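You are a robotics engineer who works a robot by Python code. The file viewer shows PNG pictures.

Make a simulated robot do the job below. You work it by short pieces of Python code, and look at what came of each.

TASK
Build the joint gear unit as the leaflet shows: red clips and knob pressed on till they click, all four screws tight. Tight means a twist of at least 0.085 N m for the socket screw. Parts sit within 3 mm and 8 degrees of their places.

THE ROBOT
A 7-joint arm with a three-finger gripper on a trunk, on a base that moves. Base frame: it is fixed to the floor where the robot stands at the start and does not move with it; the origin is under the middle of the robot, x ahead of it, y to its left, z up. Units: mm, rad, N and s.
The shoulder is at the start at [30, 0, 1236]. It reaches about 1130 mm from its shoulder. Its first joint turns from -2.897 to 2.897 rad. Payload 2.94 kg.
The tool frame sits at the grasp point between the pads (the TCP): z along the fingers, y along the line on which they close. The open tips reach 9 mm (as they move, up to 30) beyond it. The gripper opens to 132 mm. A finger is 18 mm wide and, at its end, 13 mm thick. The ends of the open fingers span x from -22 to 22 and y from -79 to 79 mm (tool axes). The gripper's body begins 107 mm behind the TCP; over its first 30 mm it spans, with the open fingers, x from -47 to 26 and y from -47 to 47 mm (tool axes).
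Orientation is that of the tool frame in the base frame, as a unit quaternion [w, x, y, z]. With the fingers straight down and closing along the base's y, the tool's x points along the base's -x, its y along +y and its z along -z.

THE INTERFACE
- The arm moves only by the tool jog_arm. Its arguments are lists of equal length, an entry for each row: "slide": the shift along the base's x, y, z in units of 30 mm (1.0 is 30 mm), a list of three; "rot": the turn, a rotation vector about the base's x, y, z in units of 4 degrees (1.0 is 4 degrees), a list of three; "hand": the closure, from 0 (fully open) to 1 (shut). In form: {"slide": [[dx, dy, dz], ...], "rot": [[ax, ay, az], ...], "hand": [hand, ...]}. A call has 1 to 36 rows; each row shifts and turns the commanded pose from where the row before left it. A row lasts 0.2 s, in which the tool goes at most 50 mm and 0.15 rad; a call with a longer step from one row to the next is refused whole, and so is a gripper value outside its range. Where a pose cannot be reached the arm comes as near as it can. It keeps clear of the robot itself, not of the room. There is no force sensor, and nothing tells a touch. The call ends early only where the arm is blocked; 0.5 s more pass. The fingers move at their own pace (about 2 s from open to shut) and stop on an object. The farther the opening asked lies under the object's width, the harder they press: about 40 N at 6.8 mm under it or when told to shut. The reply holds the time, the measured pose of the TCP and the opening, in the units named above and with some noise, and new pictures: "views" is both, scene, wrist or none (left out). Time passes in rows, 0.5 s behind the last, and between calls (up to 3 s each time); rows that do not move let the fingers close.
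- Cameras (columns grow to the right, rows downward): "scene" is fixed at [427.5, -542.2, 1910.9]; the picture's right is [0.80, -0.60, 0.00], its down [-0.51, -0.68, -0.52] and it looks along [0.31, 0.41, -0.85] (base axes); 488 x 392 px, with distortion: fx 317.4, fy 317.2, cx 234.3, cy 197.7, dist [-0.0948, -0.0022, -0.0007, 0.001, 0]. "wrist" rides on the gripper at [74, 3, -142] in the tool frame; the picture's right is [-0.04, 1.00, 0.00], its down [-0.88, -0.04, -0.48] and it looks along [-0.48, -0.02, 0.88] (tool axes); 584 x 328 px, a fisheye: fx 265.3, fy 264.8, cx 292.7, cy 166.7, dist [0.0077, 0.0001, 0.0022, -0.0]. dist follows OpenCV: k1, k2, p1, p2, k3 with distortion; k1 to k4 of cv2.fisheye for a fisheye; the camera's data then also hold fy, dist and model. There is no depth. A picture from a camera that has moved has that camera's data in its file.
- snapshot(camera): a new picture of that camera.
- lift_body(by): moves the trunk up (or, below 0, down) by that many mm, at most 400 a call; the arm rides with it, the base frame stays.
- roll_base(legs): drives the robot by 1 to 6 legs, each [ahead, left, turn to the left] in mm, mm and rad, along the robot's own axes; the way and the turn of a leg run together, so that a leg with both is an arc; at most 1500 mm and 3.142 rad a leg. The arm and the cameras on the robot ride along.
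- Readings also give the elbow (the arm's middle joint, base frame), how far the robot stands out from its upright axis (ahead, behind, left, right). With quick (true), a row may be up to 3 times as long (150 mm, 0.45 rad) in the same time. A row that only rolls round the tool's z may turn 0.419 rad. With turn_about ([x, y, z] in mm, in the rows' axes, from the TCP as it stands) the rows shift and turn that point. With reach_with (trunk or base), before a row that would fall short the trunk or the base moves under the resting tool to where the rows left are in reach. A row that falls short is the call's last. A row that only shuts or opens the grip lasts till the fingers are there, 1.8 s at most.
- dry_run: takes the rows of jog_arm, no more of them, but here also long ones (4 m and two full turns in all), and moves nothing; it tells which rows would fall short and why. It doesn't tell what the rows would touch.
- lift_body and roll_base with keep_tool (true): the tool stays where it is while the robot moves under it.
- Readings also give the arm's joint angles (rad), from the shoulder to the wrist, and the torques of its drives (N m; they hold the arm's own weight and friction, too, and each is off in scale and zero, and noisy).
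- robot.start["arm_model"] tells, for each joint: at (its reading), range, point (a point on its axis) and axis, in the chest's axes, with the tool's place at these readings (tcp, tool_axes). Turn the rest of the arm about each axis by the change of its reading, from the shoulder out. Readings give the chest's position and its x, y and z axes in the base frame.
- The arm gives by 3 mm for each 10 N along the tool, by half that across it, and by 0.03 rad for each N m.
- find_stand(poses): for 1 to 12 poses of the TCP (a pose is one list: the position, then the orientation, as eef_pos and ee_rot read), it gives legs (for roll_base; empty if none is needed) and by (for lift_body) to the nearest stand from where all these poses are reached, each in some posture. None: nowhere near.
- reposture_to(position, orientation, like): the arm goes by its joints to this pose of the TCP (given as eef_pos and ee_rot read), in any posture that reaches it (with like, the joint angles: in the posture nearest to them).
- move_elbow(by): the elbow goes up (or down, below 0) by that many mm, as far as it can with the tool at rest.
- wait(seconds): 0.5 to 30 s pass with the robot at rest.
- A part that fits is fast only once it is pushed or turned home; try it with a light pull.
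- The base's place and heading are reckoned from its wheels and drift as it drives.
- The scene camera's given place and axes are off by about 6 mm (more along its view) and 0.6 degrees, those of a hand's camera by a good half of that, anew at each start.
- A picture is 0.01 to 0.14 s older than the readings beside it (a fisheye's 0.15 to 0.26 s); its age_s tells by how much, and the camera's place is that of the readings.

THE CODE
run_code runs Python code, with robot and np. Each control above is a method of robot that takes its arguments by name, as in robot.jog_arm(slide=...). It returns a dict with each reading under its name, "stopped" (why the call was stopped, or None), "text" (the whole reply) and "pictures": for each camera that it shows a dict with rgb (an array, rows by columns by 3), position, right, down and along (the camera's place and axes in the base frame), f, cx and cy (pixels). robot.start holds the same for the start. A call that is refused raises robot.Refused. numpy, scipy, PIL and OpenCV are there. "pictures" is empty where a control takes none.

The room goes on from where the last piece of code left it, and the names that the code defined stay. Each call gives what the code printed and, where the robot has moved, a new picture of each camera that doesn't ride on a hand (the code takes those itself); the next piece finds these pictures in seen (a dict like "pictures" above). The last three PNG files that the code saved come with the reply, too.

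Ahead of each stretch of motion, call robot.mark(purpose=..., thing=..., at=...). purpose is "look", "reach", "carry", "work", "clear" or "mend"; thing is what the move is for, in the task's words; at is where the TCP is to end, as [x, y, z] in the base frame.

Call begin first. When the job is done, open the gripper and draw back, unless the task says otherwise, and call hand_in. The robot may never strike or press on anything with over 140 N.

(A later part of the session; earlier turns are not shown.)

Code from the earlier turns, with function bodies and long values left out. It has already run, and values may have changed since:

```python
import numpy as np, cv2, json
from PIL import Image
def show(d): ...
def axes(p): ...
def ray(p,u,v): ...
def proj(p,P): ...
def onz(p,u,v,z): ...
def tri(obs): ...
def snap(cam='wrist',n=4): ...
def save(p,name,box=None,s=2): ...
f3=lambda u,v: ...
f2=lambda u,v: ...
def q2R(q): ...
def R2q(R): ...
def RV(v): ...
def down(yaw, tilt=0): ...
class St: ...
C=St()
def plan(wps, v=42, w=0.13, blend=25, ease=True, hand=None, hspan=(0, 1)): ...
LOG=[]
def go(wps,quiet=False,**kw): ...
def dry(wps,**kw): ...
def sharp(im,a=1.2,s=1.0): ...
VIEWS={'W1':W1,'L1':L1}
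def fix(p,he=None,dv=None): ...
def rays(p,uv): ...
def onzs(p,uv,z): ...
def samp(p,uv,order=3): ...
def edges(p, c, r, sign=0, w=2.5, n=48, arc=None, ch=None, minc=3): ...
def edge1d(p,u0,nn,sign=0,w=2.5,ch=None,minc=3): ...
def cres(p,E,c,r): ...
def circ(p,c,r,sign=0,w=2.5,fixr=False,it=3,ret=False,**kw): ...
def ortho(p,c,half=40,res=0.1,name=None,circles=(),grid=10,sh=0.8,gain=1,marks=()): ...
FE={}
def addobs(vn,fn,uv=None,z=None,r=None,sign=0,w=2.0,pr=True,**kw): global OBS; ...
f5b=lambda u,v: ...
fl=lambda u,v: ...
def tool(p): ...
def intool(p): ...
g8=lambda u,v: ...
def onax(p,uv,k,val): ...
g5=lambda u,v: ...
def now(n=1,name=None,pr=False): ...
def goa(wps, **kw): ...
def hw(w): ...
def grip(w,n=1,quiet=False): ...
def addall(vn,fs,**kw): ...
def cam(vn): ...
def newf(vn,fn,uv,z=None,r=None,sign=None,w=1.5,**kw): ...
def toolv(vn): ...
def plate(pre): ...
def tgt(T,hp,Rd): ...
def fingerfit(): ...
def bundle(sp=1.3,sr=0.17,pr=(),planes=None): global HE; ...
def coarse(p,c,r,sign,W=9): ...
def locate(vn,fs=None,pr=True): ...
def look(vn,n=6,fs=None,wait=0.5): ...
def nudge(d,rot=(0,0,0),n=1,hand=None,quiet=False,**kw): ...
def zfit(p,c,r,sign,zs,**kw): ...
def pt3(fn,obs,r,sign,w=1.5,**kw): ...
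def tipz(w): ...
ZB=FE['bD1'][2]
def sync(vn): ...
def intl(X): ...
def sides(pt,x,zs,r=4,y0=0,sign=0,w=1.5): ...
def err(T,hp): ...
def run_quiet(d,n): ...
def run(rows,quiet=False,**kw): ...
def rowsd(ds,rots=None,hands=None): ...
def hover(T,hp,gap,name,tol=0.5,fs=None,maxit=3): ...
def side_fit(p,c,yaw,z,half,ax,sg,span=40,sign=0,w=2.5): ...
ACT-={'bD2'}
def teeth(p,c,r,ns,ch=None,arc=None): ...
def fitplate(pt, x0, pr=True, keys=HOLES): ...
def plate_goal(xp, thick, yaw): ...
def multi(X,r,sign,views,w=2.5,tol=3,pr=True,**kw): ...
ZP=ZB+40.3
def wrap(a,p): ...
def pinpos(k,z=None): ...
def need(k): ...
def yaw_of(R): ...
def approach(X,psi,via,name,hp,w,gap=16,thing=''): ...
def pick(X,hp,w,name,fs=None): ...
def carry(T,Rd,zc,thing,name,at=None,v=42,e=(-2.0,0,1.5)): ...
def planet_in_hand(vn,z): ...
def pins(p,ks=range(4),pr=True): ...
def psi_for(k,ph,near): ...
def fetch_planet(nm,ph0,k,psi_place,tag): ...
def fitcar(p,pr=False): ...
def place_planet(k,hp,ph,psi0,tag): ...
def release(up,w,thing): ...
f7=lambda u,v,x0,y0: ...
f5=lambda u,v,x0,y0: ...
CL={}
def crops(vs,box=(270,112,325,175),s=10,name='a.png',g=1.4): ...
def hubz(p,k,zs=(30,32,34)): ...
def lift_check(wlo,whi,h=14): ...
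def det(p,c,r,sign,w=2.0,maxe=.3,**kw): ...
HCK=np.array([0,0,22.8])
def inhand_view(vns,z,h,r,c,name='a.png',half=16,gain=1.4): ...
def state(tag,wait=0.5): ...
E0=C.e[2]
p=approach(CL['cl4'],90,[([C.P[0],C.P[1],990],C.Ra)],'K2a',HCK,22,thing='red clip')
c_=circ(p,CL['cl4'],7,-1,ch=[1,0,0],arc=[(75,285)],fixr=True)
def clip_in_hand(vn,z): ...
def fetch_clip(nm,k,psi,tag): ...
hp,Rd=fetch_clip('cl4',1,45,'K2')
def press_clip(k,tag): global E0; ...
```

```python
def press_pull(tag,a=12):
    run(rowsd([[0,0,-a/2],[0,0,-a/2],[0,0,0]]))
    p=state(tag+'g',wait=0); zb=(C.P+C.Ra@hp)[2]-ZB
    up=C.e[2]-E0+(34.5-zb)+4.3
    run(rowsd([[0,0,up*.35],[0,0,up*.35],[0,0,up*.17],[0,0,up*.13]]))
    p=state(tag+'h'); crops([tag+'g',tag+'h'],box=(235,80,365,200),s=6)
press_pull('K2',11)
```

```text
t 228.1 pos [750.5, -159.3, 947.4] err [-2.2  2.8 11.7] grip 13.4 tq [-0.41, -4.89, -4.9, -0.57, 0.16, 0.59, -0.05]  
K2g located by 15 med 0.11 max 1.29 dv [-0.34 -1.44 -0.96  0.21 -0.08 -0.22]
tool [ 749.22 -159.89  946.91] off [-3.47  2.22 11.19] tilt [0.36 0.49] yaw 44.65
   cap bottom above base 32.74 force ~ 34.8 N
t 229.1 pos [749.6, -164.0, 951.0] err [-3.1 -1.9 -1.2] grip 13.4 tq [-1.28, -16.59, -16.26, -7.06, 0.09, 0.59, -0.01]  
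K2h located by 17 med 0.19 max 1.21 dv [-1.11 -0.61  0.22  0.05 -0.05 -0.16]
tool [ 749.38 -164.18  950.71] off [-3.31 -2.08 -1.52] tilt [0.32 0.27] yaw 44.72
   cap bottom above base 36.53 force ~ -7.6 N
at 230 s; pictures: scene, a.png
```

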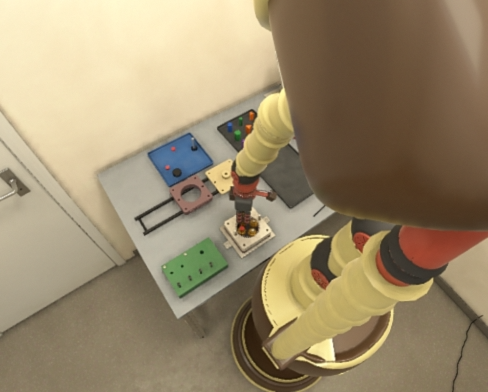

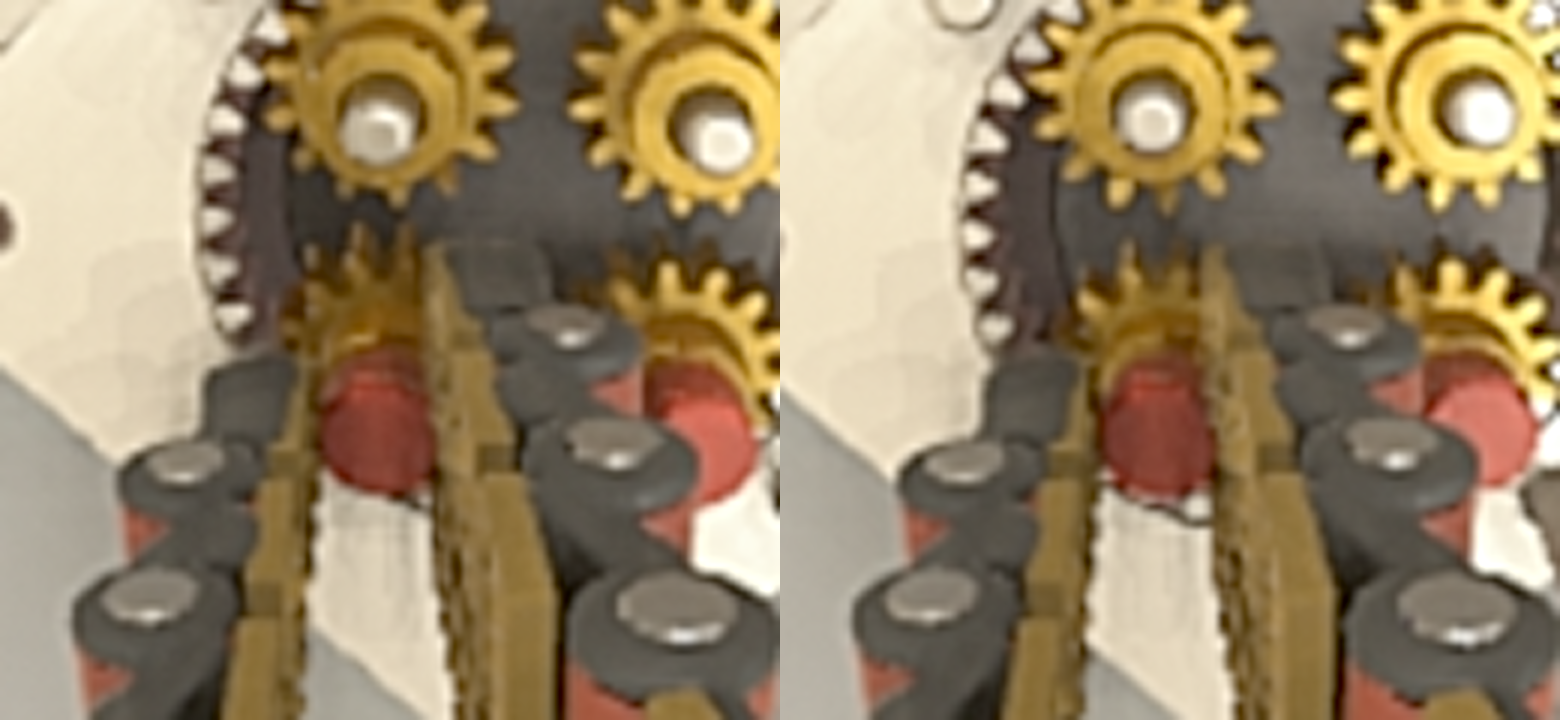

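```python
run(rowsd([[0,.6,-3],[0,0,-2.8]]))
p=state('K2j',wait=0)
release(1.5,21,'red clip')
p=look('K2k',wait=0); fitcar(p,True); save(sharp(p['rgb']),'b.png',(200,30,400,200),5)
```

```text
t 230.2 pos [750.3, -161.5, 948.1] err [-2.4  0.   1.7] grip 13.4 tq [-0.61, -14.67, -14.77, -6.77, 0.03, 0.0, 0.02]  
K2j located by 16 med 0.18 max 1.28 dv [-0.5  -0.49 -1.77  0.24  0.02 -0.04]
tool [ 749.62 -162.8   948.66] off [-3.06 -1.3   2.24] tilt [0.23 0.23] yaw 44.76
   cap bottom above base 34.49 force ~ 5.0 N
K2k located by 15 med 0.11 max 1.53 dv [-0.62 -2.28 -1.21  0.22 -0.01 -0.04]
tool [ 749.03 -162.92  948.08] off [-3.65 -1.41  0.16] tilt [0.36 0.1 ] yaw 44.76
 pin 3 [0.18 0.4  0.  ] 2.88 0.2
at 231 s; pictures: scene, b.png
```

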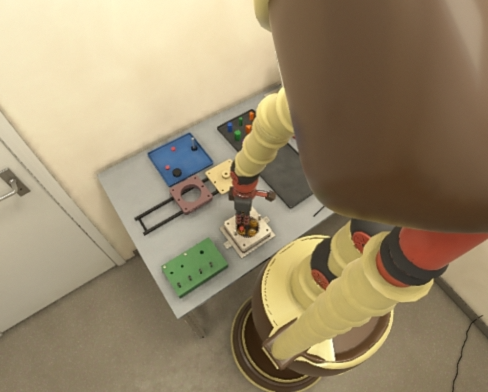

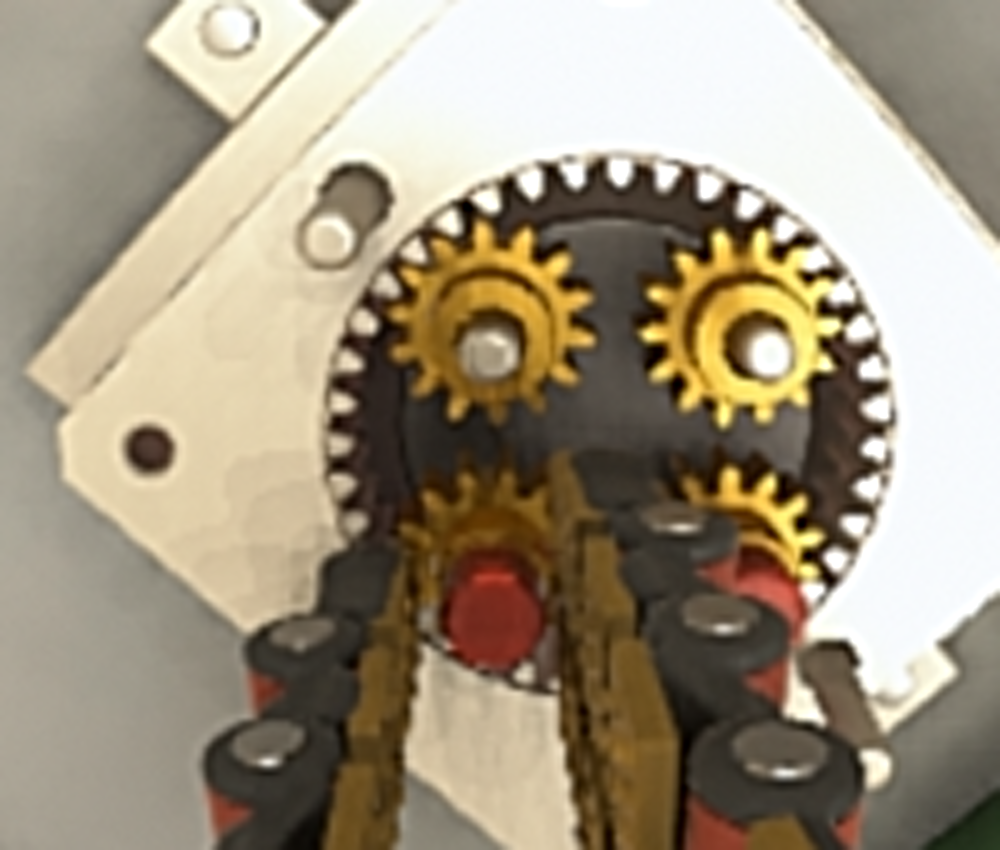

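```python
p=approach(CL['cl3'],45,[([C.P[0],C.P[1],990],C.Ra)],'K3a',HCK,22,thing='red clip')
c_=circ(p,CL['cl3'],7.2,-1,ch=[1,0,-1],arc=[(45,226)],fixr=True); print(c_,CL['cl3']); d=err(CL['cl3'],HCK)
assert np.linalg.norm(c_[0]-CL['cl3'])<1.2 and np.hypot(*d[:2])<4
hp,Rd=fetch_clip('cl3',0,45,'K3')
```

```text
t 234.7 pos [731.9, 295.0, 910.6] err [-2.9 -0.8  0.1] grip 21.1 tq [-1.04, -42.56, -23.39, -13.27, 0.03, -0.02, 0.0]  
K3a located by 3 med 0.06 max 0.12 dv [ 0.89  1.8  -0.73 -0.02  0.15  0.04]
tool [730.91 294.65 910.14] off [-3.85 -1.14 -0.36] tilt [-0.36 -0.19] yaw 45.21
(array([733.08795481, 295.92494282, 873.2       ]), 7.2, 0.17, 25) [733.2609854  295.79763974 873.2       ]
  err [-2.5  -1.22 14.14] tool axes [ -0.94   2.72 -14.12]
t 237.6 pos [733.0, 295.7, 897.0] err [-4.3 -1.3  0.6] grip 13.7 tq [-0.32, -42.2, -23.34, -13.41, 0.08, 0.13, -0.01]  
K3b located by 2 med 0.01 max 0.01 dv [ 0.61 -1.13 -1.31  0.06 -0.06  0.13]
tool [733.7  295.48 896.13] off [-3.56 -1.54 -0.24] tilt [-0.17 -0.11] yaw 45.12
  in tool [-0.52  0.   22.93]
clip top [-0.4   0.34 22.93] 0.23 bottom [-0.57  0.73 32.93] 0.57
t 238.7 pos [733.3, 295.4, 910.3] err [-4.  -1.6 -0.1] grip 13.7 tq [-0.52, -42.08, -23.67, -13.26, 0.05, 0.17, -0.05]  
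t 242.8 pos [774.5, -193.0, 976.4] err [-2.5 -2.1 -1.2] grip 13.2 tq [0.16, -12.91, -14.2, -7.13, 0.03, 0.04, -0.05]  
K3c located by 16 med 0.18 max 1.16 dv [-1.81 -2.44 -1.43  0.29  0.   -0.1 ]
tool [ 773.42 -194.62  977.63] off [-3.59 -3.68  0.08] tilt [-0.19  0.09] yaw 45.03
 pin 0 [-0.82  0.64  0.  ] 4.11 0.39
hp [-0.38728967  0.25       32.92774716]
at 243 s; pictures: scene, b.png, a.png
```

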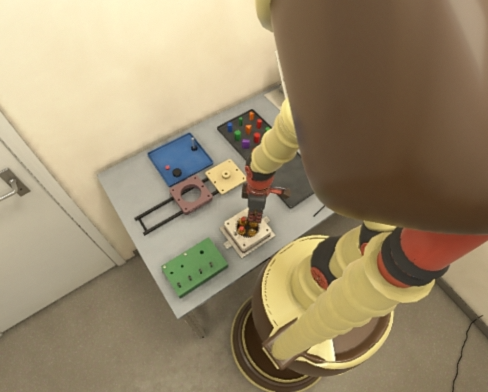

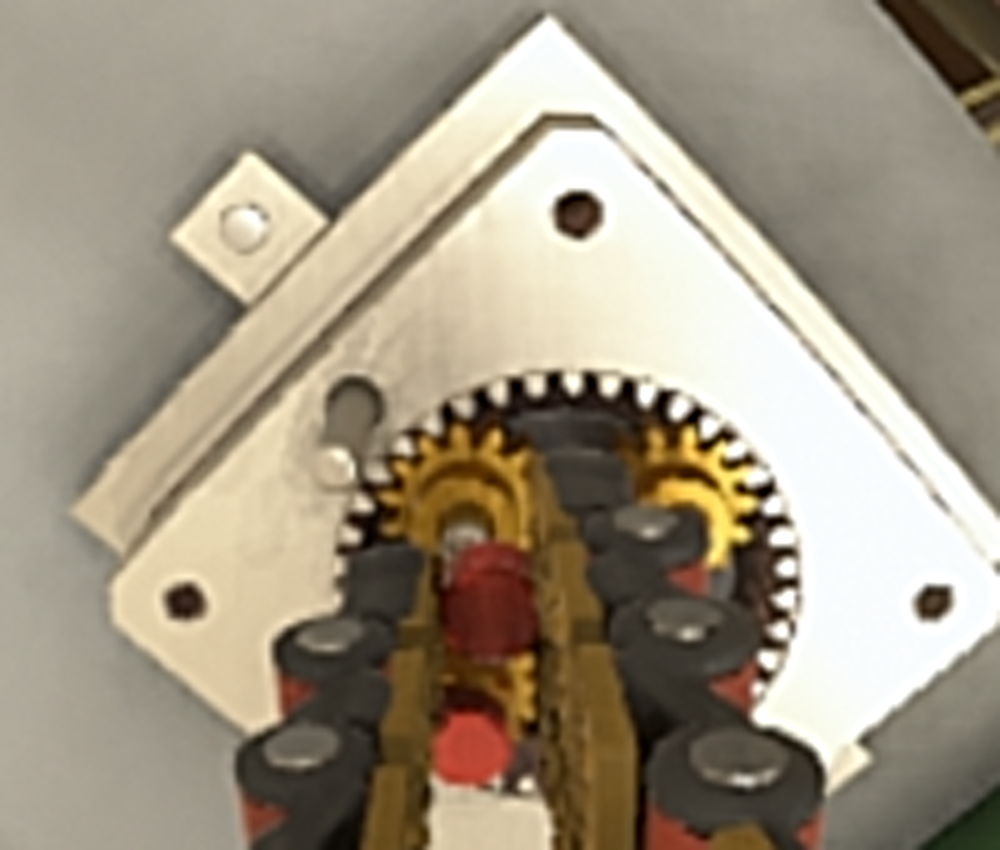

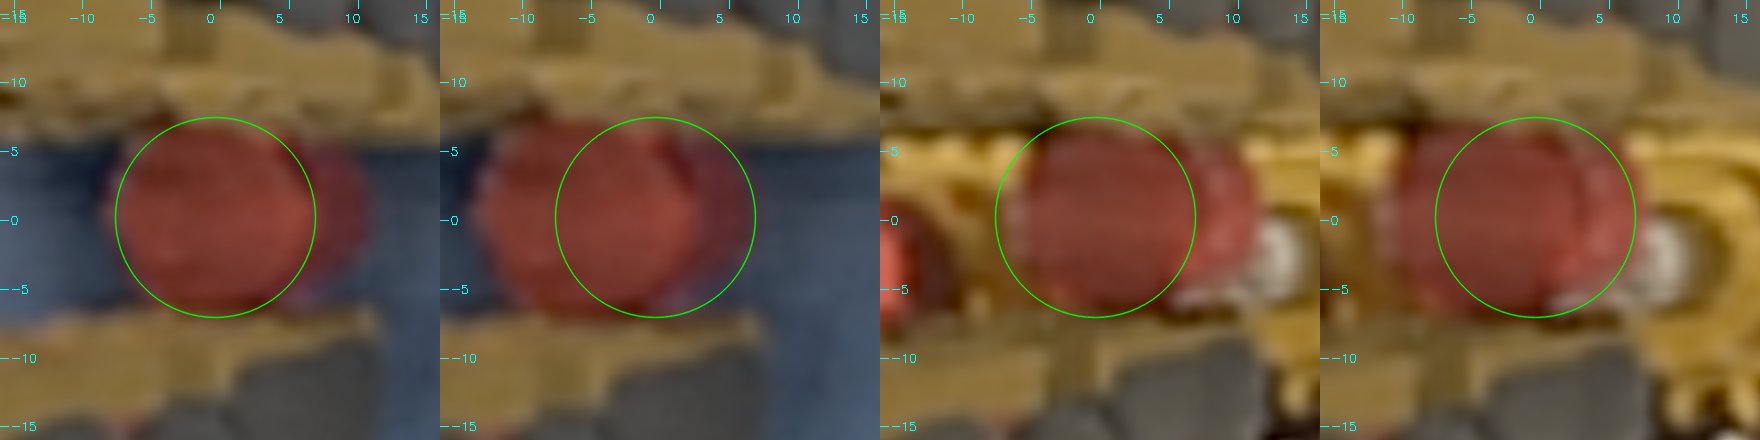

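```python
hp[0]=.4
cs=[(*pinpos(k)[:2],4) for k in range(4)]
Image.fromarray(np.hstack([ortho(cam(v),[*pinpos(0)[:2],ZP],half=14,res=.05,circles=cs,grid=5) for v in('K2c','K2k','K3c')])).save('a.png')
```

```text
at 243 s; pictures: a.png
```

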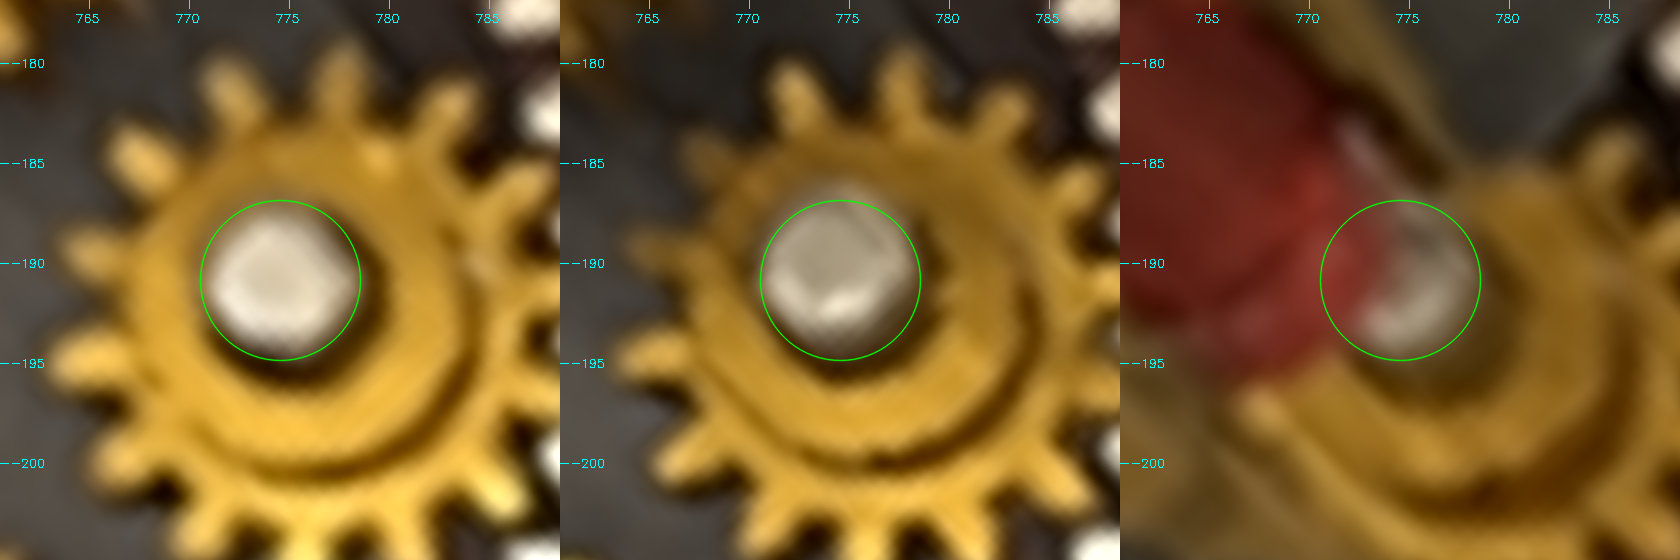

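```python
def put_clip(T,tag):
    global E0
    goa([(tgt(T+[0,0,2],hp,Rd),Rd)],v=22,quiet=True)
    p=look(tag+'d'); err(T,hp)
    d=hover(T,hp,1.2,tag+'e',tol=.9,maxit=2); E0=C.e[2]
    robot.mark(purpose='work',thing='red clip',at=list(tgt(np.r_[T[:2],ZB+34],hp,Rd)))
    run(rowsd([[-d[0]*.8,-d[1]*.8,-d[2]-.5],[0,0,-3],[0,0,-3.5]]),quiet=True)
    p=state(tag+'f',wait=0); zb=(C.P+C.Ra@hp)[2]-ZB
    if zb>37.6: print('NOT ON'); crops([tag+'d',tag+'f'],box=(250,80,365,190),s=7); return
    press_pull(tag,7)
put_clip(pinpos(0)+[-.25,.7,0],'K3')
```

```text
K3d located by 12 med 0.21 max 0.68 dv [ 0.16 -1.04  0.87  0.04 -0.05 -0.03]
tool [ 773.97 -188.62  957.53] off [-3.81 -2.6   0.56] tilt [0.16 0.01] yaw 45.11
  err [-0.13  1.08  2.48] tool axes [-0.85 -0.67 -2.48]
K3e_0 located by 13 med 0.22 max 1.21 dv [ 0.89 -2.94 -1.77  0.08  0.07 -0.05]
tool [ 774.37 -189.7   956.16] off [-3.55 -2.61  0.46] tilt [0.12 0.02] yaw 45.13
  err [0.24 0.   1.11] tool axes [ 0.17 -0.17 -1.1 ]
K3f located by 12 med 0.25 max 1.3 dv [ 0.49 -1.87  0.76 -0.03  0.09  0.01]
tool [ 774.67 -189.55  950.85] off [-3.06 -2.45  3.27] tilt [ 0.19 -0.15] yaw 45.13
   cap bottom above base 36.1 force ~ 9.3 N
t 248.0 pos [776.9, -187.7, 949.2] err [-0.8 -0.6  8.6] grip 13.2 tq [-2.12, -7.43, -8.52, -3.94, 0.4, -0.98, -0.04]  
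K3g located by 11 med 0.18 max 0.37 dv [-0.36 -3.28 -1.52  0.27  0.03  0.09]
tool [ 776.03 -189.48  949.34] off [-1.7  -2.38  8.76] tilt [0.23 0.17] yaw 45.12
   cap bottom above base 34.59 force ~ 27.6 N
t 249.1 pos [774.4, -188.3, 950.4] err [-3.3 -1.2 -2.7] grip 13.2 tq [-0.02, -14.93, -16.13, -6.89, 0.09, 0.22, -0.03]  
K3h located by 11 med 0.21 max 0.32 dv [ 0.24 -1.17  0.14  0.14  0.11  0.04]
tool [ 774.1  -189.95  951.54] off [-3.62 -2.85 -1.55] tilt [0.3  0.05] yaw 45.11
   cap bottom above base 36.78 force ~ -6.7 N
at 250 s; pictures: scene, a.png
```

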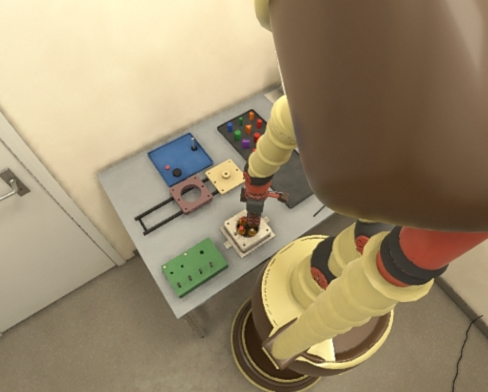

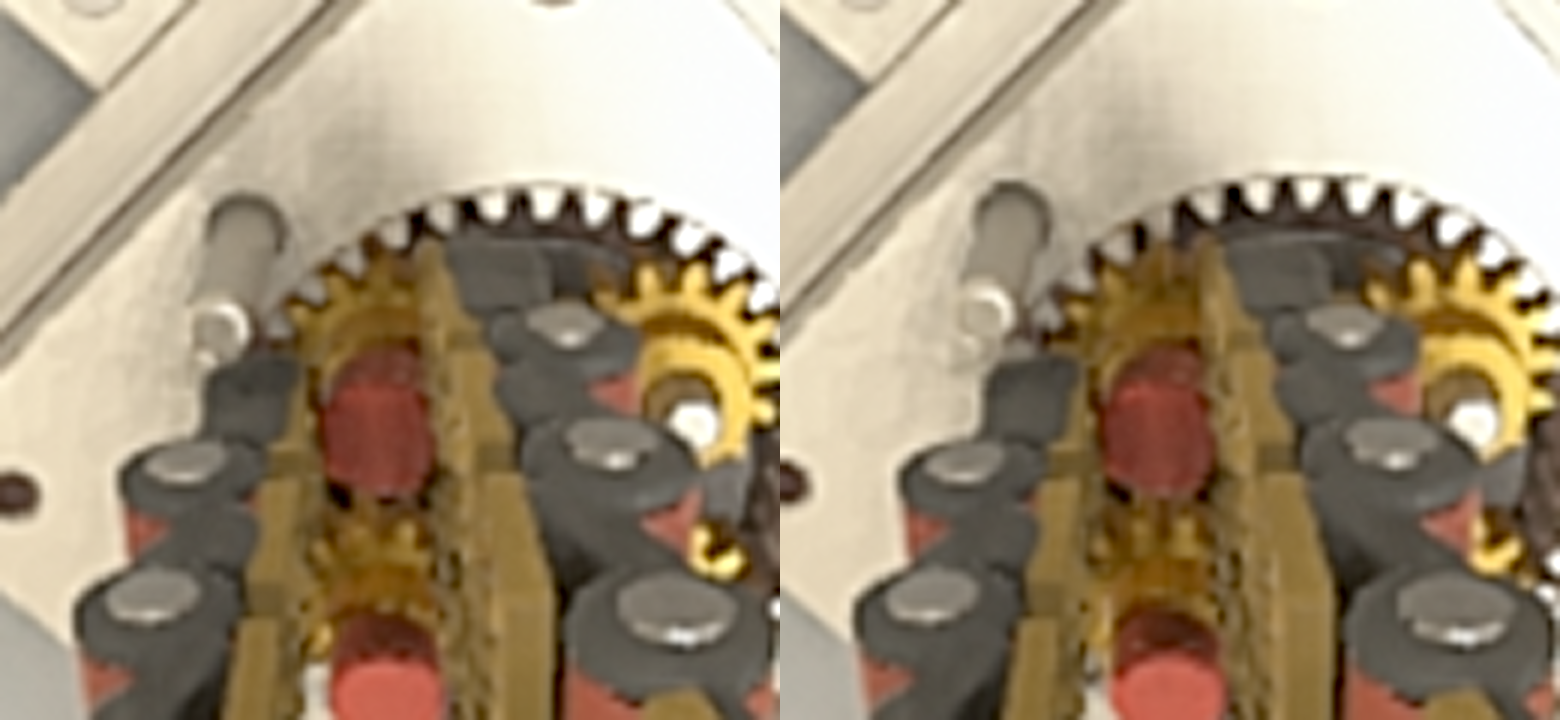

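```python
run(rowsd([[.3,0,-3],[0,0,-2.8]]))
p=state('K3j')
print([round(l[2]['eef_pos'][2],1) for l in LOG[-5:]])
```

```text
t 250.3 pos [774.9, -188.3, 949.8] err [-3.1 -1.2  2.5] grip 13.2 tq [-0.17, -12.91, -12.73, -6.0, 0.24, -0.24, -0.04]  
K3j located by 13 med 0.15 max 1.25 dv [-1.08 -1.39 -0.61  0.22 -0.08 -0.09]
tool [ 774.27 -188.66  948.83] off [-3.76 -1.56  1.54] tilt [0.27 0.19] yaw 45.06
   cap bottom above base 34.07 force ~ 3.6 N
[955.3, 949.9, 949.2, 950.4, 949.8]
at 251 s; pictures: scene
```

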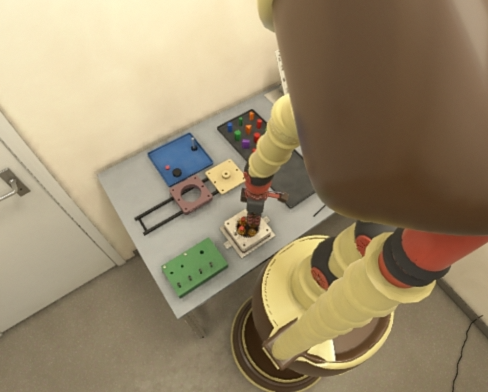

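```python
release(1.2,21,'red clip')
p=look('K3k',wait=0); pins(p,[3])
p=approach(CL['cl2'],5,[([C.P[0],C.P[1],990],C.Ra)],'K4a',HCK,22,thing='red clip')
c_=circ(p,CL['cl2'],7.2,-1,ch=[1,0,-1],arc=[(5,186)],fixr=True); print(c_,CL['cl2']); d=err(CL['cl2'],HCK); save(p,'c.png',None,2)
```

```text
K3k located by 12 med 0.2 max 0.41 dv [ 0.25 -1.93  0.79  0.07 -0.05  0.08]
tool [ 774.28 -189.65  948.53] off [-3.75 -2.56  0.04] tilt [0.32 0.02] yaw 45.19
 pin 3 [ 0.62 -0.93  0.  ] 3.05 0.29
t 255.2 pos [662.3, 227.8, 909.3] err [-3.3  1.6 -1.2] grip 21.1 tq [0.1, -39.41, -21.78, -11.69, 0.07, 0.03, -0.06]  
K4a no landmarks
tool [662.25 226.19 908.66] off [-3.38 -0.03 -1.84] tilt [-0.24 -0.33] yaw 4.68
(array([663.7063746, 226.0595997, 873.2      ]), 7.2, 0.24, 25) [664.1238164  226.21937589 873.2       ]
  err [-1.97 -0.16 12.66] tool axes [  0.07   2.04 -12.65]
at 256 s; pictures: scene, c.png
```

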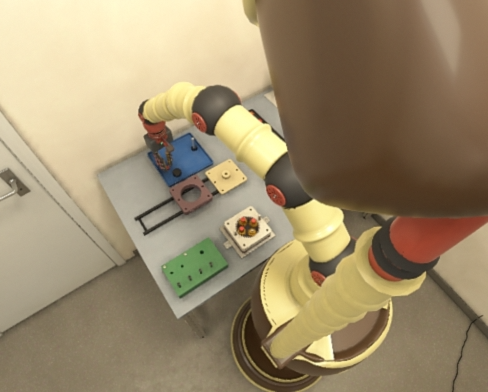

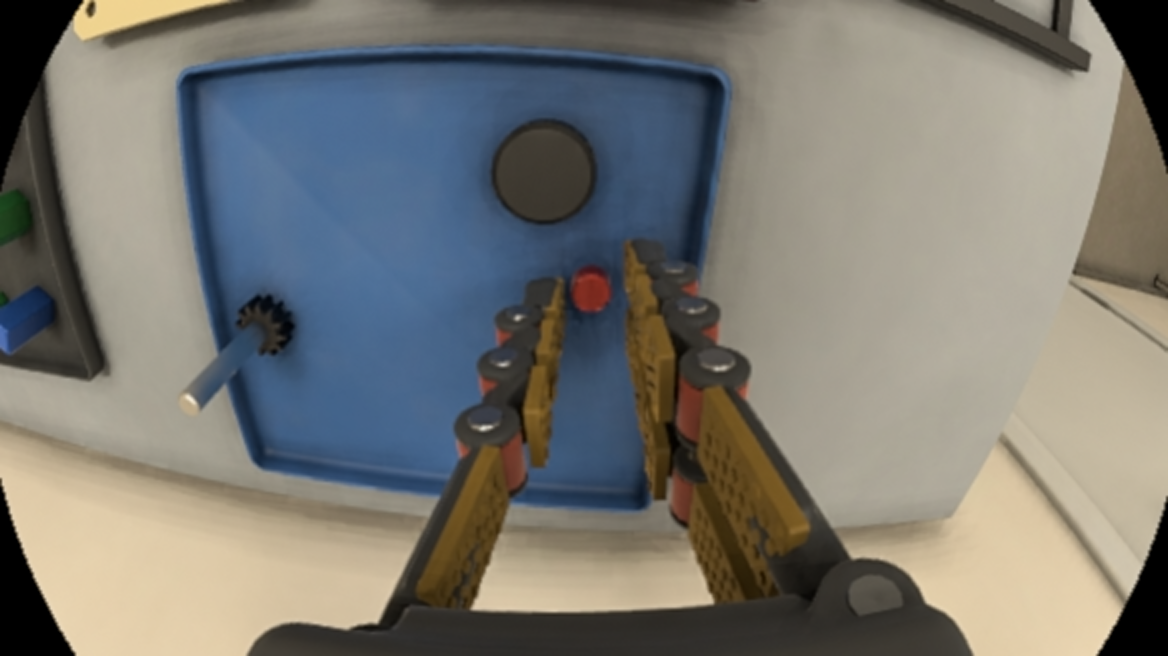

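```python
CL['cl2'][:2]=c_[0][:2]+[0,.0]; C.P[2]+=.6
def fetch_clip(nm,k,psi,tag):
    ACT.discard(nm)
    p,x_=pick(CL[nm],HCK+[.3,0,0],0,tag+'b'); x_[2]=22.8; c0,c1=clip_in_hand(tag+'b',x_[2])
    lift_check(10,15)
    hp=np.array([(c0[0]+c1[0])/2+.1,.25,x_[2]+10]); Rd=down(psi)
    p=carry(tgt(pinpos(k)+[0,0,32],hp,Rd),Rd,975,'red clip',tag+'c',at=tgt(pinpos(k,ZB+34),hp,Rd),v=34,e=(-3.3,-2,0.3))
    pins(p,[k]); ortho(p,[*pinpos(k)[:2],ZP],half=14,res=.05,circles=[(*pinpos(k)[:2],4)],grid=5,name='b.png'); inhand_view([tag+'b',tag+'c'],x_[2],10,7.3,hp); print('hp',hp)
    return hp,Rd
hp,Rd=fetch_clip('cl2',3,45,'K4')
```

```text
t 257.5 pos [663.7, 226.5, 895.1] err [-3.5 -0.  -2.1] grip 13.5 tq [-0.69, -38.92, -22.06, -11.6, 0.09, 0.06, -0.03]  
K4b no landmarks
tool [663.48 225.47 896.39] off [-3.68 -1.05 -0.85] tilt [-0.36 -0.51] yaw 4.74
  in tool [-0.76 -0.44 23.18]
clip top [-0.52  0.11 22.8 ] 0.43 bottom [-0.41  0.42 32.8 ] 0.37
t 259.2 pos [663.1, 224.1, 911.0] err [-4.1 -2.4 -0.2] grip 13.5 tq [-0.55, -38.96, -22.21, -11.94, 0.08, -0.02, 0.0]  
t 263.1 pos [746.7, -215.3, 985.9] err [-4.5 -1.5 -0.7] grip 13.5 tq [-0.39, -11.0, -14.27, -7.01, 0.09, -0.01, -0.04]  
K4c located by 16 med 0.16 max 1.14 dv [-0.08 -1.7  -1.29  0.26  0.   -0.01]
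tool [ 746.88 -216.88  986.06] off [-4.34 -3.06 -0.56] tilt [-0.01  0.55] yaw 44.83
 pin 3 [ 0.54 -0.58  0.  ] 3.18 0.23
hp [-0.36783903  0.25       32.8       ]
at 264 s; pictures: scene, b.png, a.png
```

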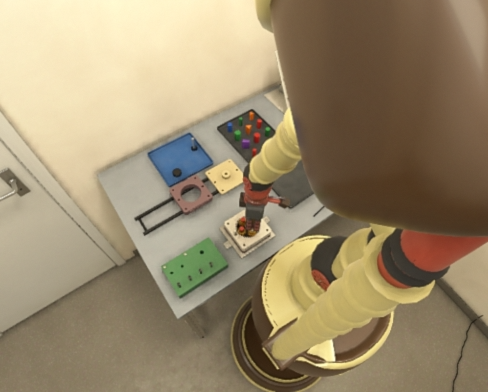

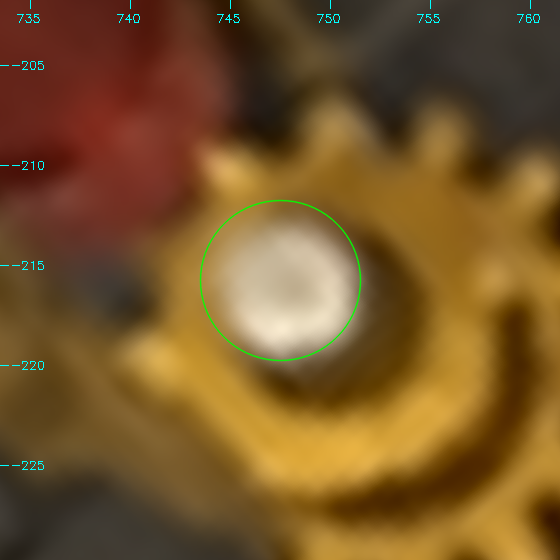

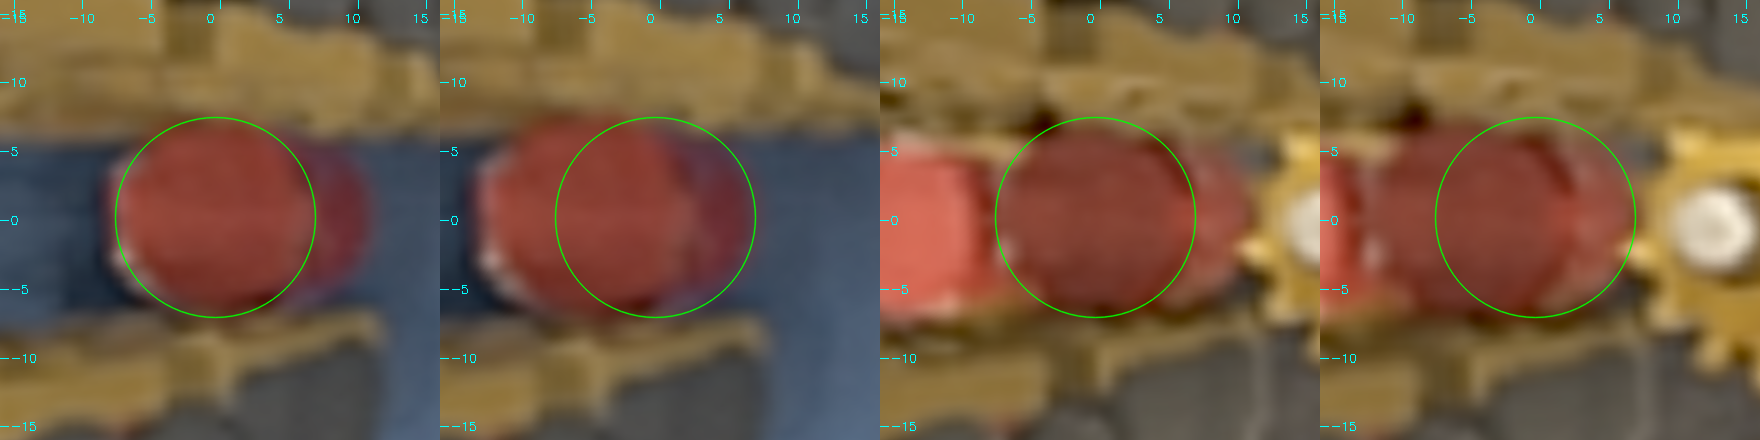

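```python
hp[0]=-.2
put_clip(pinpos(3)+[.35,-.35,0],'K4')
```

```text
K4d located by 15 med 0.21 max 1.17 dv [-0.35 -1.76 -0.24  0.12  0.02  0.04]
tool [ 748.18 -216.23  957.33] off [-4.32 -3.25 -0.16] tilt [0.1  0.26] yaw 45.35
  err [ 0.08 -0.04  2.4 ] tool axes [ 0.08 -0.04 -2.4 ]
K4f located by 14 med 0.2 max 1.42 dv [-1.2  -1.43  2.56  0.2   0.   -0.04]
tool [ 748.45 -216.53  951.79] off [-3.98 -3.57  3.71] tilt [0.11 0.13] yaw 45.37
   cap bottom above base 37.17 force ~ 12.9 N
t 267.2 pos [747.7, -214.9, 948.2] err [-4.7 -1.9  7.1] grip 13.5 tq [0.06, -6.88, -9.68, -5.72, 0.1, -1.37, -0.03]  
K4g located by 14 med 0.22 max 1.39 dv [-0.04 -2.41  0.07  0.08 -0.01 -0.12]
tool [ 748.53 -216.88  948.96] off [-3.9  -3.93  7.87] tilt [0.06 0.25] yaw 45.33
   cap bottom above base 34.33 force ~ 26.8 N
t 268.5 pos [749.3, -214.4, 951.9] err [-3.1 -1.4 -1.7] grip 13.5 tq [-1.05, -13.78, -15.35, -6.47, 0.05, 0.03, -0.02]  
K4h located by 14 med 0.27 max 1.17 dv [-0.65 -2.15 -0.85  0.05  0.06 -0.04]
tool [ 748.28 -215.95  952.19] off [-4.15 -2.99 -1.4 ] tilt [0.09 0.12] yaw 45.33
   cap bottom above base 37.56 force ~ -4.1 N
at 269 s; pictures: scene, a.png
```

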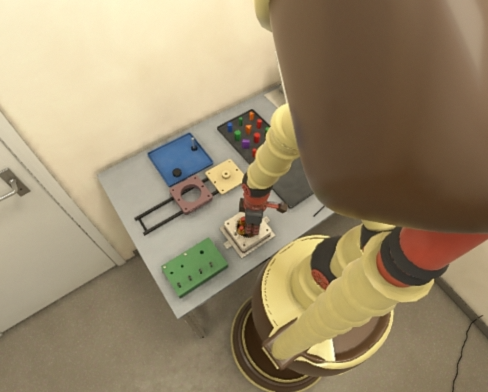

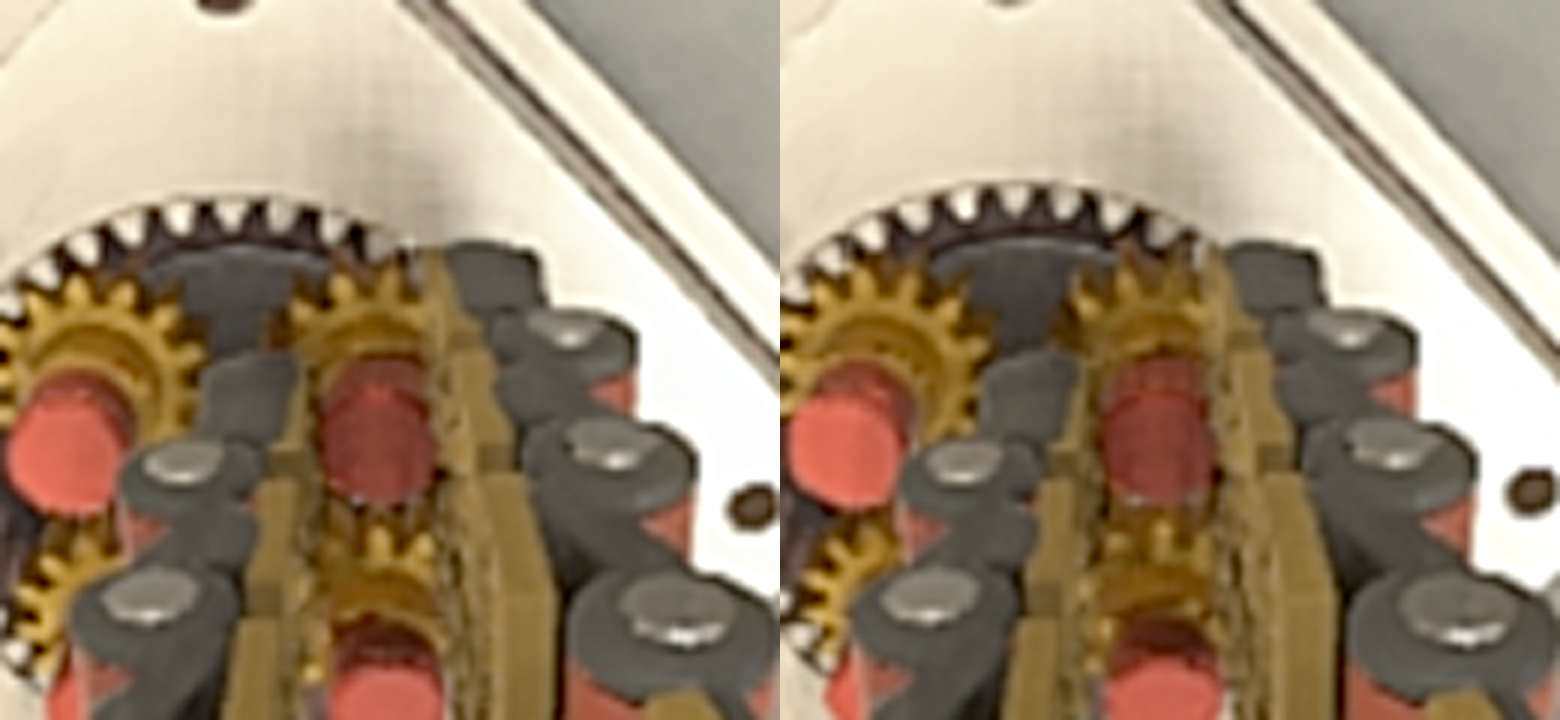

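```python
run(rowsd([[0,0,-3],[0,0,-3]]))
p=state('K4j',wait=0)
release(1.5,21,'red clip')
SUN=multi(FE['sunTop'][:3],4.3,-1,['P4a','K1a','K1b','P1a','P2a','T1','T2','K3a'],maxe=.45,w=2); print(FE['sunTop'])
for vn in('P4a','K1a'):
    print(vn,[(z,)+teeth(cam(vn),[*SUN[:2],z],[11.5,12.5],[12],ch=[1,1,-1.5])[0][1:] for z in (870,872,873,874,875,876,878)])
Image.fromarray(np.hstack([ortho(cam(v),[*SUN[:2],z],half=20,res=.09,circles=[(*SUN[:2],r_)],gain=1.5) for v,z,r_ in(('P4a',874,14),('K1a',874,14),('P4a',SUN[2],5),('K1a',SUN[2],5))])).save('a.png')
```

```text
t 269.7 pos [749.0, -214.1, 946.8] err [-3.4 -1.1 -0.8] grip 13.5 tq [-0.54, -11.84, -13.45, -7.35, -0.01, -0.73, 0.02]  
K4j located by 14 med 0.23 max 1.28 dv [ 0.47 -0.97  0.61 -0.07  0.07 -0.  ]
tool [ 748.2  -216.13  949.96] off [-4.22 -3.17  2.38] tilt [0.13 0.17] yaw 45.32
   cap bottom above base 35.34 force ~ 8.5 N
[806.31 246.95 929.17] ['P1a', 'P2a', 'T1', 'T2'] [0.04 0.31 0.2  0.03]
[806.09548318 247.12530539 928.63856529   4.63656117]
P4a [(870, np.float64(8.7), -13.61), (872, np.float64(8.9), -13.59), (873, np.float64(8.9), -13.59), (874, np.float64(8.7), -13.6), (875, np.float64(8.5), -13.62), (876, np.float64(8.2), -13.64), (878, np.float64(7.3), -13.72)]
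K1a [(870, np.float64(4.4), -5.06), (872, np.float64(7.2), -9.97), (873, np.float64(9.0), -11.0), (874, np.float64(10.3), -11.69), (875, np.float64(10.8), -12.21), (876, np.float64(10.5), -12.67), (878, np.float64(7.8), -13.64)]
at 271 s; pictures: scene, a.png
```

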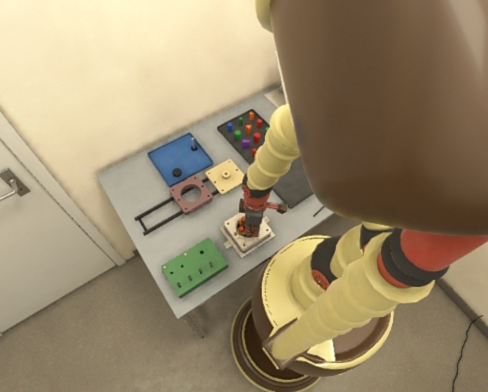

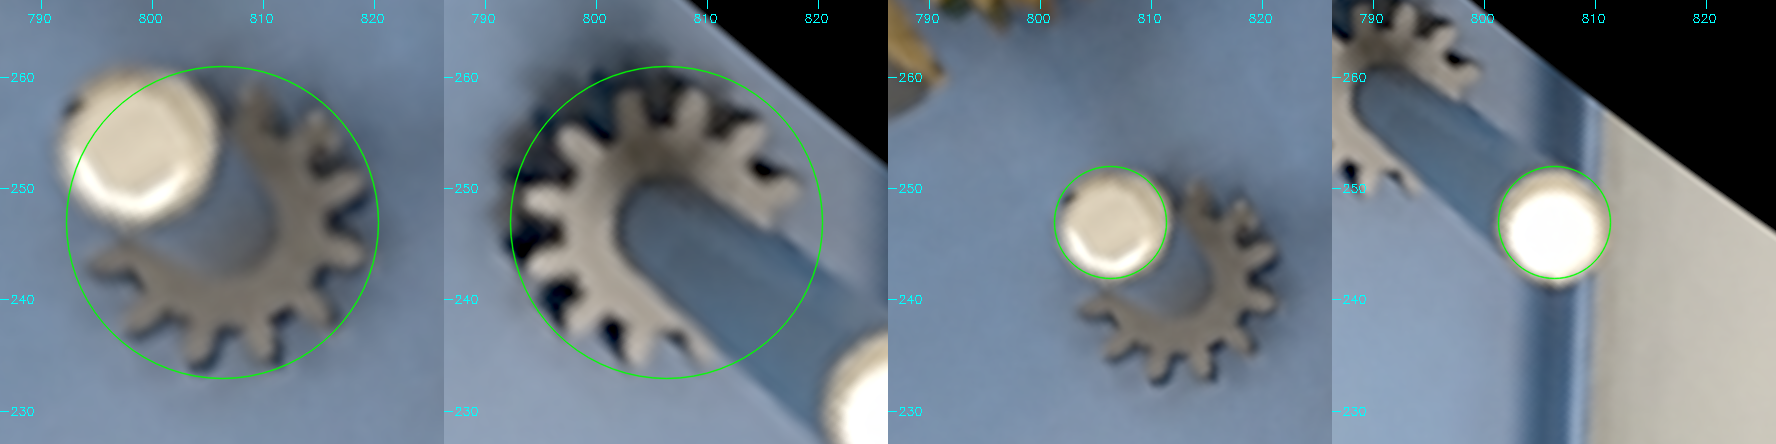

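```python
def approach(X,psi,via,name,hp,w,gap=16,thing='',e=(-3.5,-1,-.5),up=70):
    Rd=down(psi); T=tgt(X,hp,Rd)
    robot.mark(purpose='reach',thing=thing,at=list(T))
    C.e=np.array(e,float)
    goa([(v_,R_) for v_,R_ in via]+[(T+[0,0,up],Rd),(T+[0,0,gap],Rd)],v=42,blend=35,hand=hw(w),hspan=(0.2,1))
    return look(name)
HS=np.array([6.3,0,8.]); SUN[2]=929
FE['sunTop'][:]=[*SUN,4.6]
p=approach(SUN,75,[([C.P[0],C.P[1],1000],C.Ra)],'S1a',HS,24,gap=26,thing='sun gear shaft',up=65)
c_=circ(p,SUN,4.6,-1); print(c_); err(SUN,HS); print([(z,)+teeth(p,[*SUN[:2],z],[11.5,12.5],[12],ch=[1,1,-1.5])[0][1:] for z in (873,874,875,876)]); save(p,'a.png',None,3)
```

```text
t 274.2 pos [800.0, 248.8, 963.7] err [-3.7 -0.8  0.2] grip 24.1 tq [0.27, -40.02, -22.31, -12.3, -0.08, 0.04, 0.01]  
S1a located by 12 med 0.09 max 0.79 dv [ 0.64 -0.56 -0.14 -0.02  0.04  0.02]
tool [800.48 249.22 962.87] off [-3.24 -0.35 -0.63] tilt [-0.33 -0.01] yaw 74.54
(array([806.60605941, 246.96078829, 929.        ]), np.float64(4.597699573867621), 0.47, 48)
  err [ 0.2   0.6  25.84] tool axes [ -0.11  -0.59 -25.84]
[(873, np.float64(5.1), -13.44), (874, np.float64(5.4), -13.12), (875, np.float64(5.3), -12.82), (876, np.float64(4.9), -12.51)]
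at 275 s; pictures: scene, a.png
```

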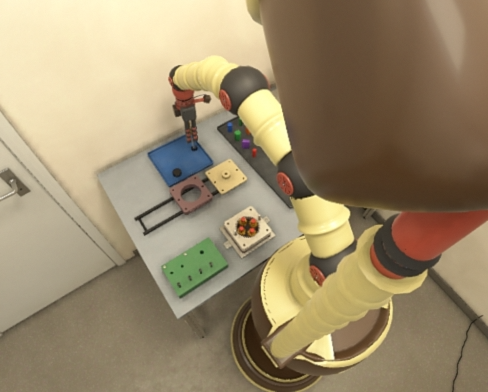

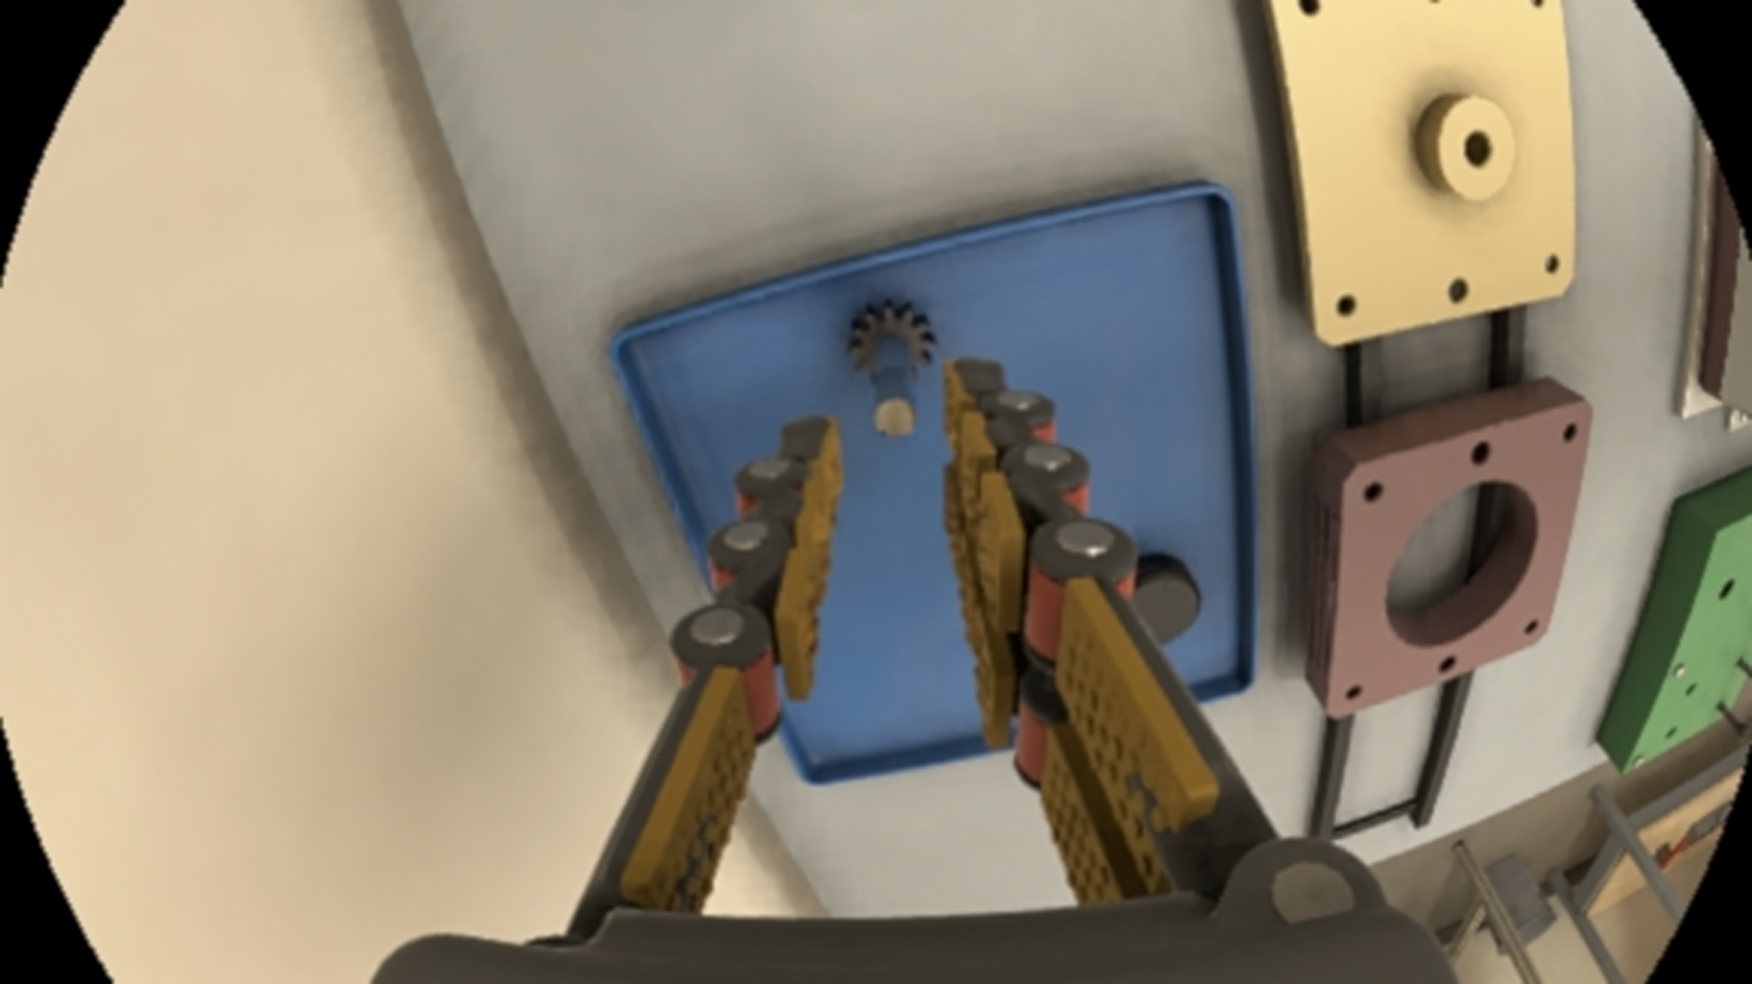

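```python
ACT.discard('sunTop')
def pinch(X,hp,tag,tol=.9):
    d=C.P+C.Ra@hp-np.array(X)
    run(rowsd([[-d[0],-d[1],-d[2]*.6],[0,0,-d[2]*.4]]),quiet=True)
    p=look(tag); x_=intl(X); print('  in tool',x_.round(2))
    if abs(x_[0]-hp[0])>tol or abs(x_[1])>1.3:
        nudge(C.Ra@np.array([x_[0]-hp[0],x_[1],0]),quiet=True); p=look(tag+'2'); x_=intl(X); print('  in tool',x_.round(2))
    assert abs(x_[0]-hp[0])<1.2
    grip(0); p=look(tag+'3',wait=0); x_=intl(X); print('  in tool',x_.round(2)); return p,x_
p,x_=pinch(SUN,HS,'S1b')
def sun_in_hand(vn,z):
    pt=intool(VIEWS[vn]); t=circ(pt,[6.3,0,z],4.3,-1,w=2.5); 
    print('top',t[0].round(2),round(t[1],2),t[2],'sides',sides(pt,t[0][0],[38,44],r=5).round(2).tolist(),'teeth',teeth(pt,[t[0][0],t[0][1],z+54.5],[11.5,12.5],[12],ch=[1,1,-1.5],arc=[(-100,20)]))
    return t[0]
sun_in_hand('S1b3',x_[2]); print('expected phase',wrap(yaw_of(C.Ra)-90+13.1,30))
lift_check(8.5,11)
p=look('S1c',wait=0); top=sun_in_hand('S1c',x_[2]); crops(['S1b3','S1c'],box=(265,95,330,175),s=10)
```

```text
S1b located by 11 med 0.08 max 0.28 dv [ 1.43 -1.19 -1.22  0.06  0.12  0.02]
tool [800.04 248.42 936.77] off [-3.48 -0.56 -0.89] tilt [-0.38  0.04] yaw 74.53
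  in tool [ 6.48 -0.26  7.73]
t 277.7 pos [799.2, 249.5, 937.0] err [-4.3  0.5 -0.7] grip 10.3 tq [0.04, -39.96, -22.8, -12.7, 0.05, 0.17, -0.02]  
S1b3 located by 11 med 0.08 max 0.48 dv [ 0.22 -0.91 -0.34  0.01  0.13 -0.1 ]
tool [800.01 248.16 936.87] off [-3.51 -0.83 -0.79] tilt [-0.4  -0.01] yaw 74.96
  in tool [ 6.45 -0.48  7.83]
top [ 7.28 -0.19  7.83] 4.7 0.49 sides [[38.0, -0.22, 10.0], [44.0, 0.38, 11.35]] teeth [(12, np.float64(5.7), -2.37)]
expected phase -1.9435543167090206
t 278.7 pos [799.3, 247.0, 951.8] err [-4.2 -2.   0.1] grip 10.3 tq [-0.92, -39.08, -23.15, -13.42, -0.04, 0.16, -0.03]  
S1c located by 12 med 0.13 max 0.4 dv [ 1.26 -0.51 -3.57 -0.    0.08 -0.01]
tool [800.   247.35 949.06] off [-3.52 -1.64 -2.6 ] tilt [-0.37 -0.11] yaw 75.0
top [ 6.72 -0.09  7.83] 5.23 0.62 sides [[38.0, nan, nan], [44.0, nan, nan]] teeth [(12, np.float64(6.4), -0.86)]
at 279 s; pictures: scene, a.png
```

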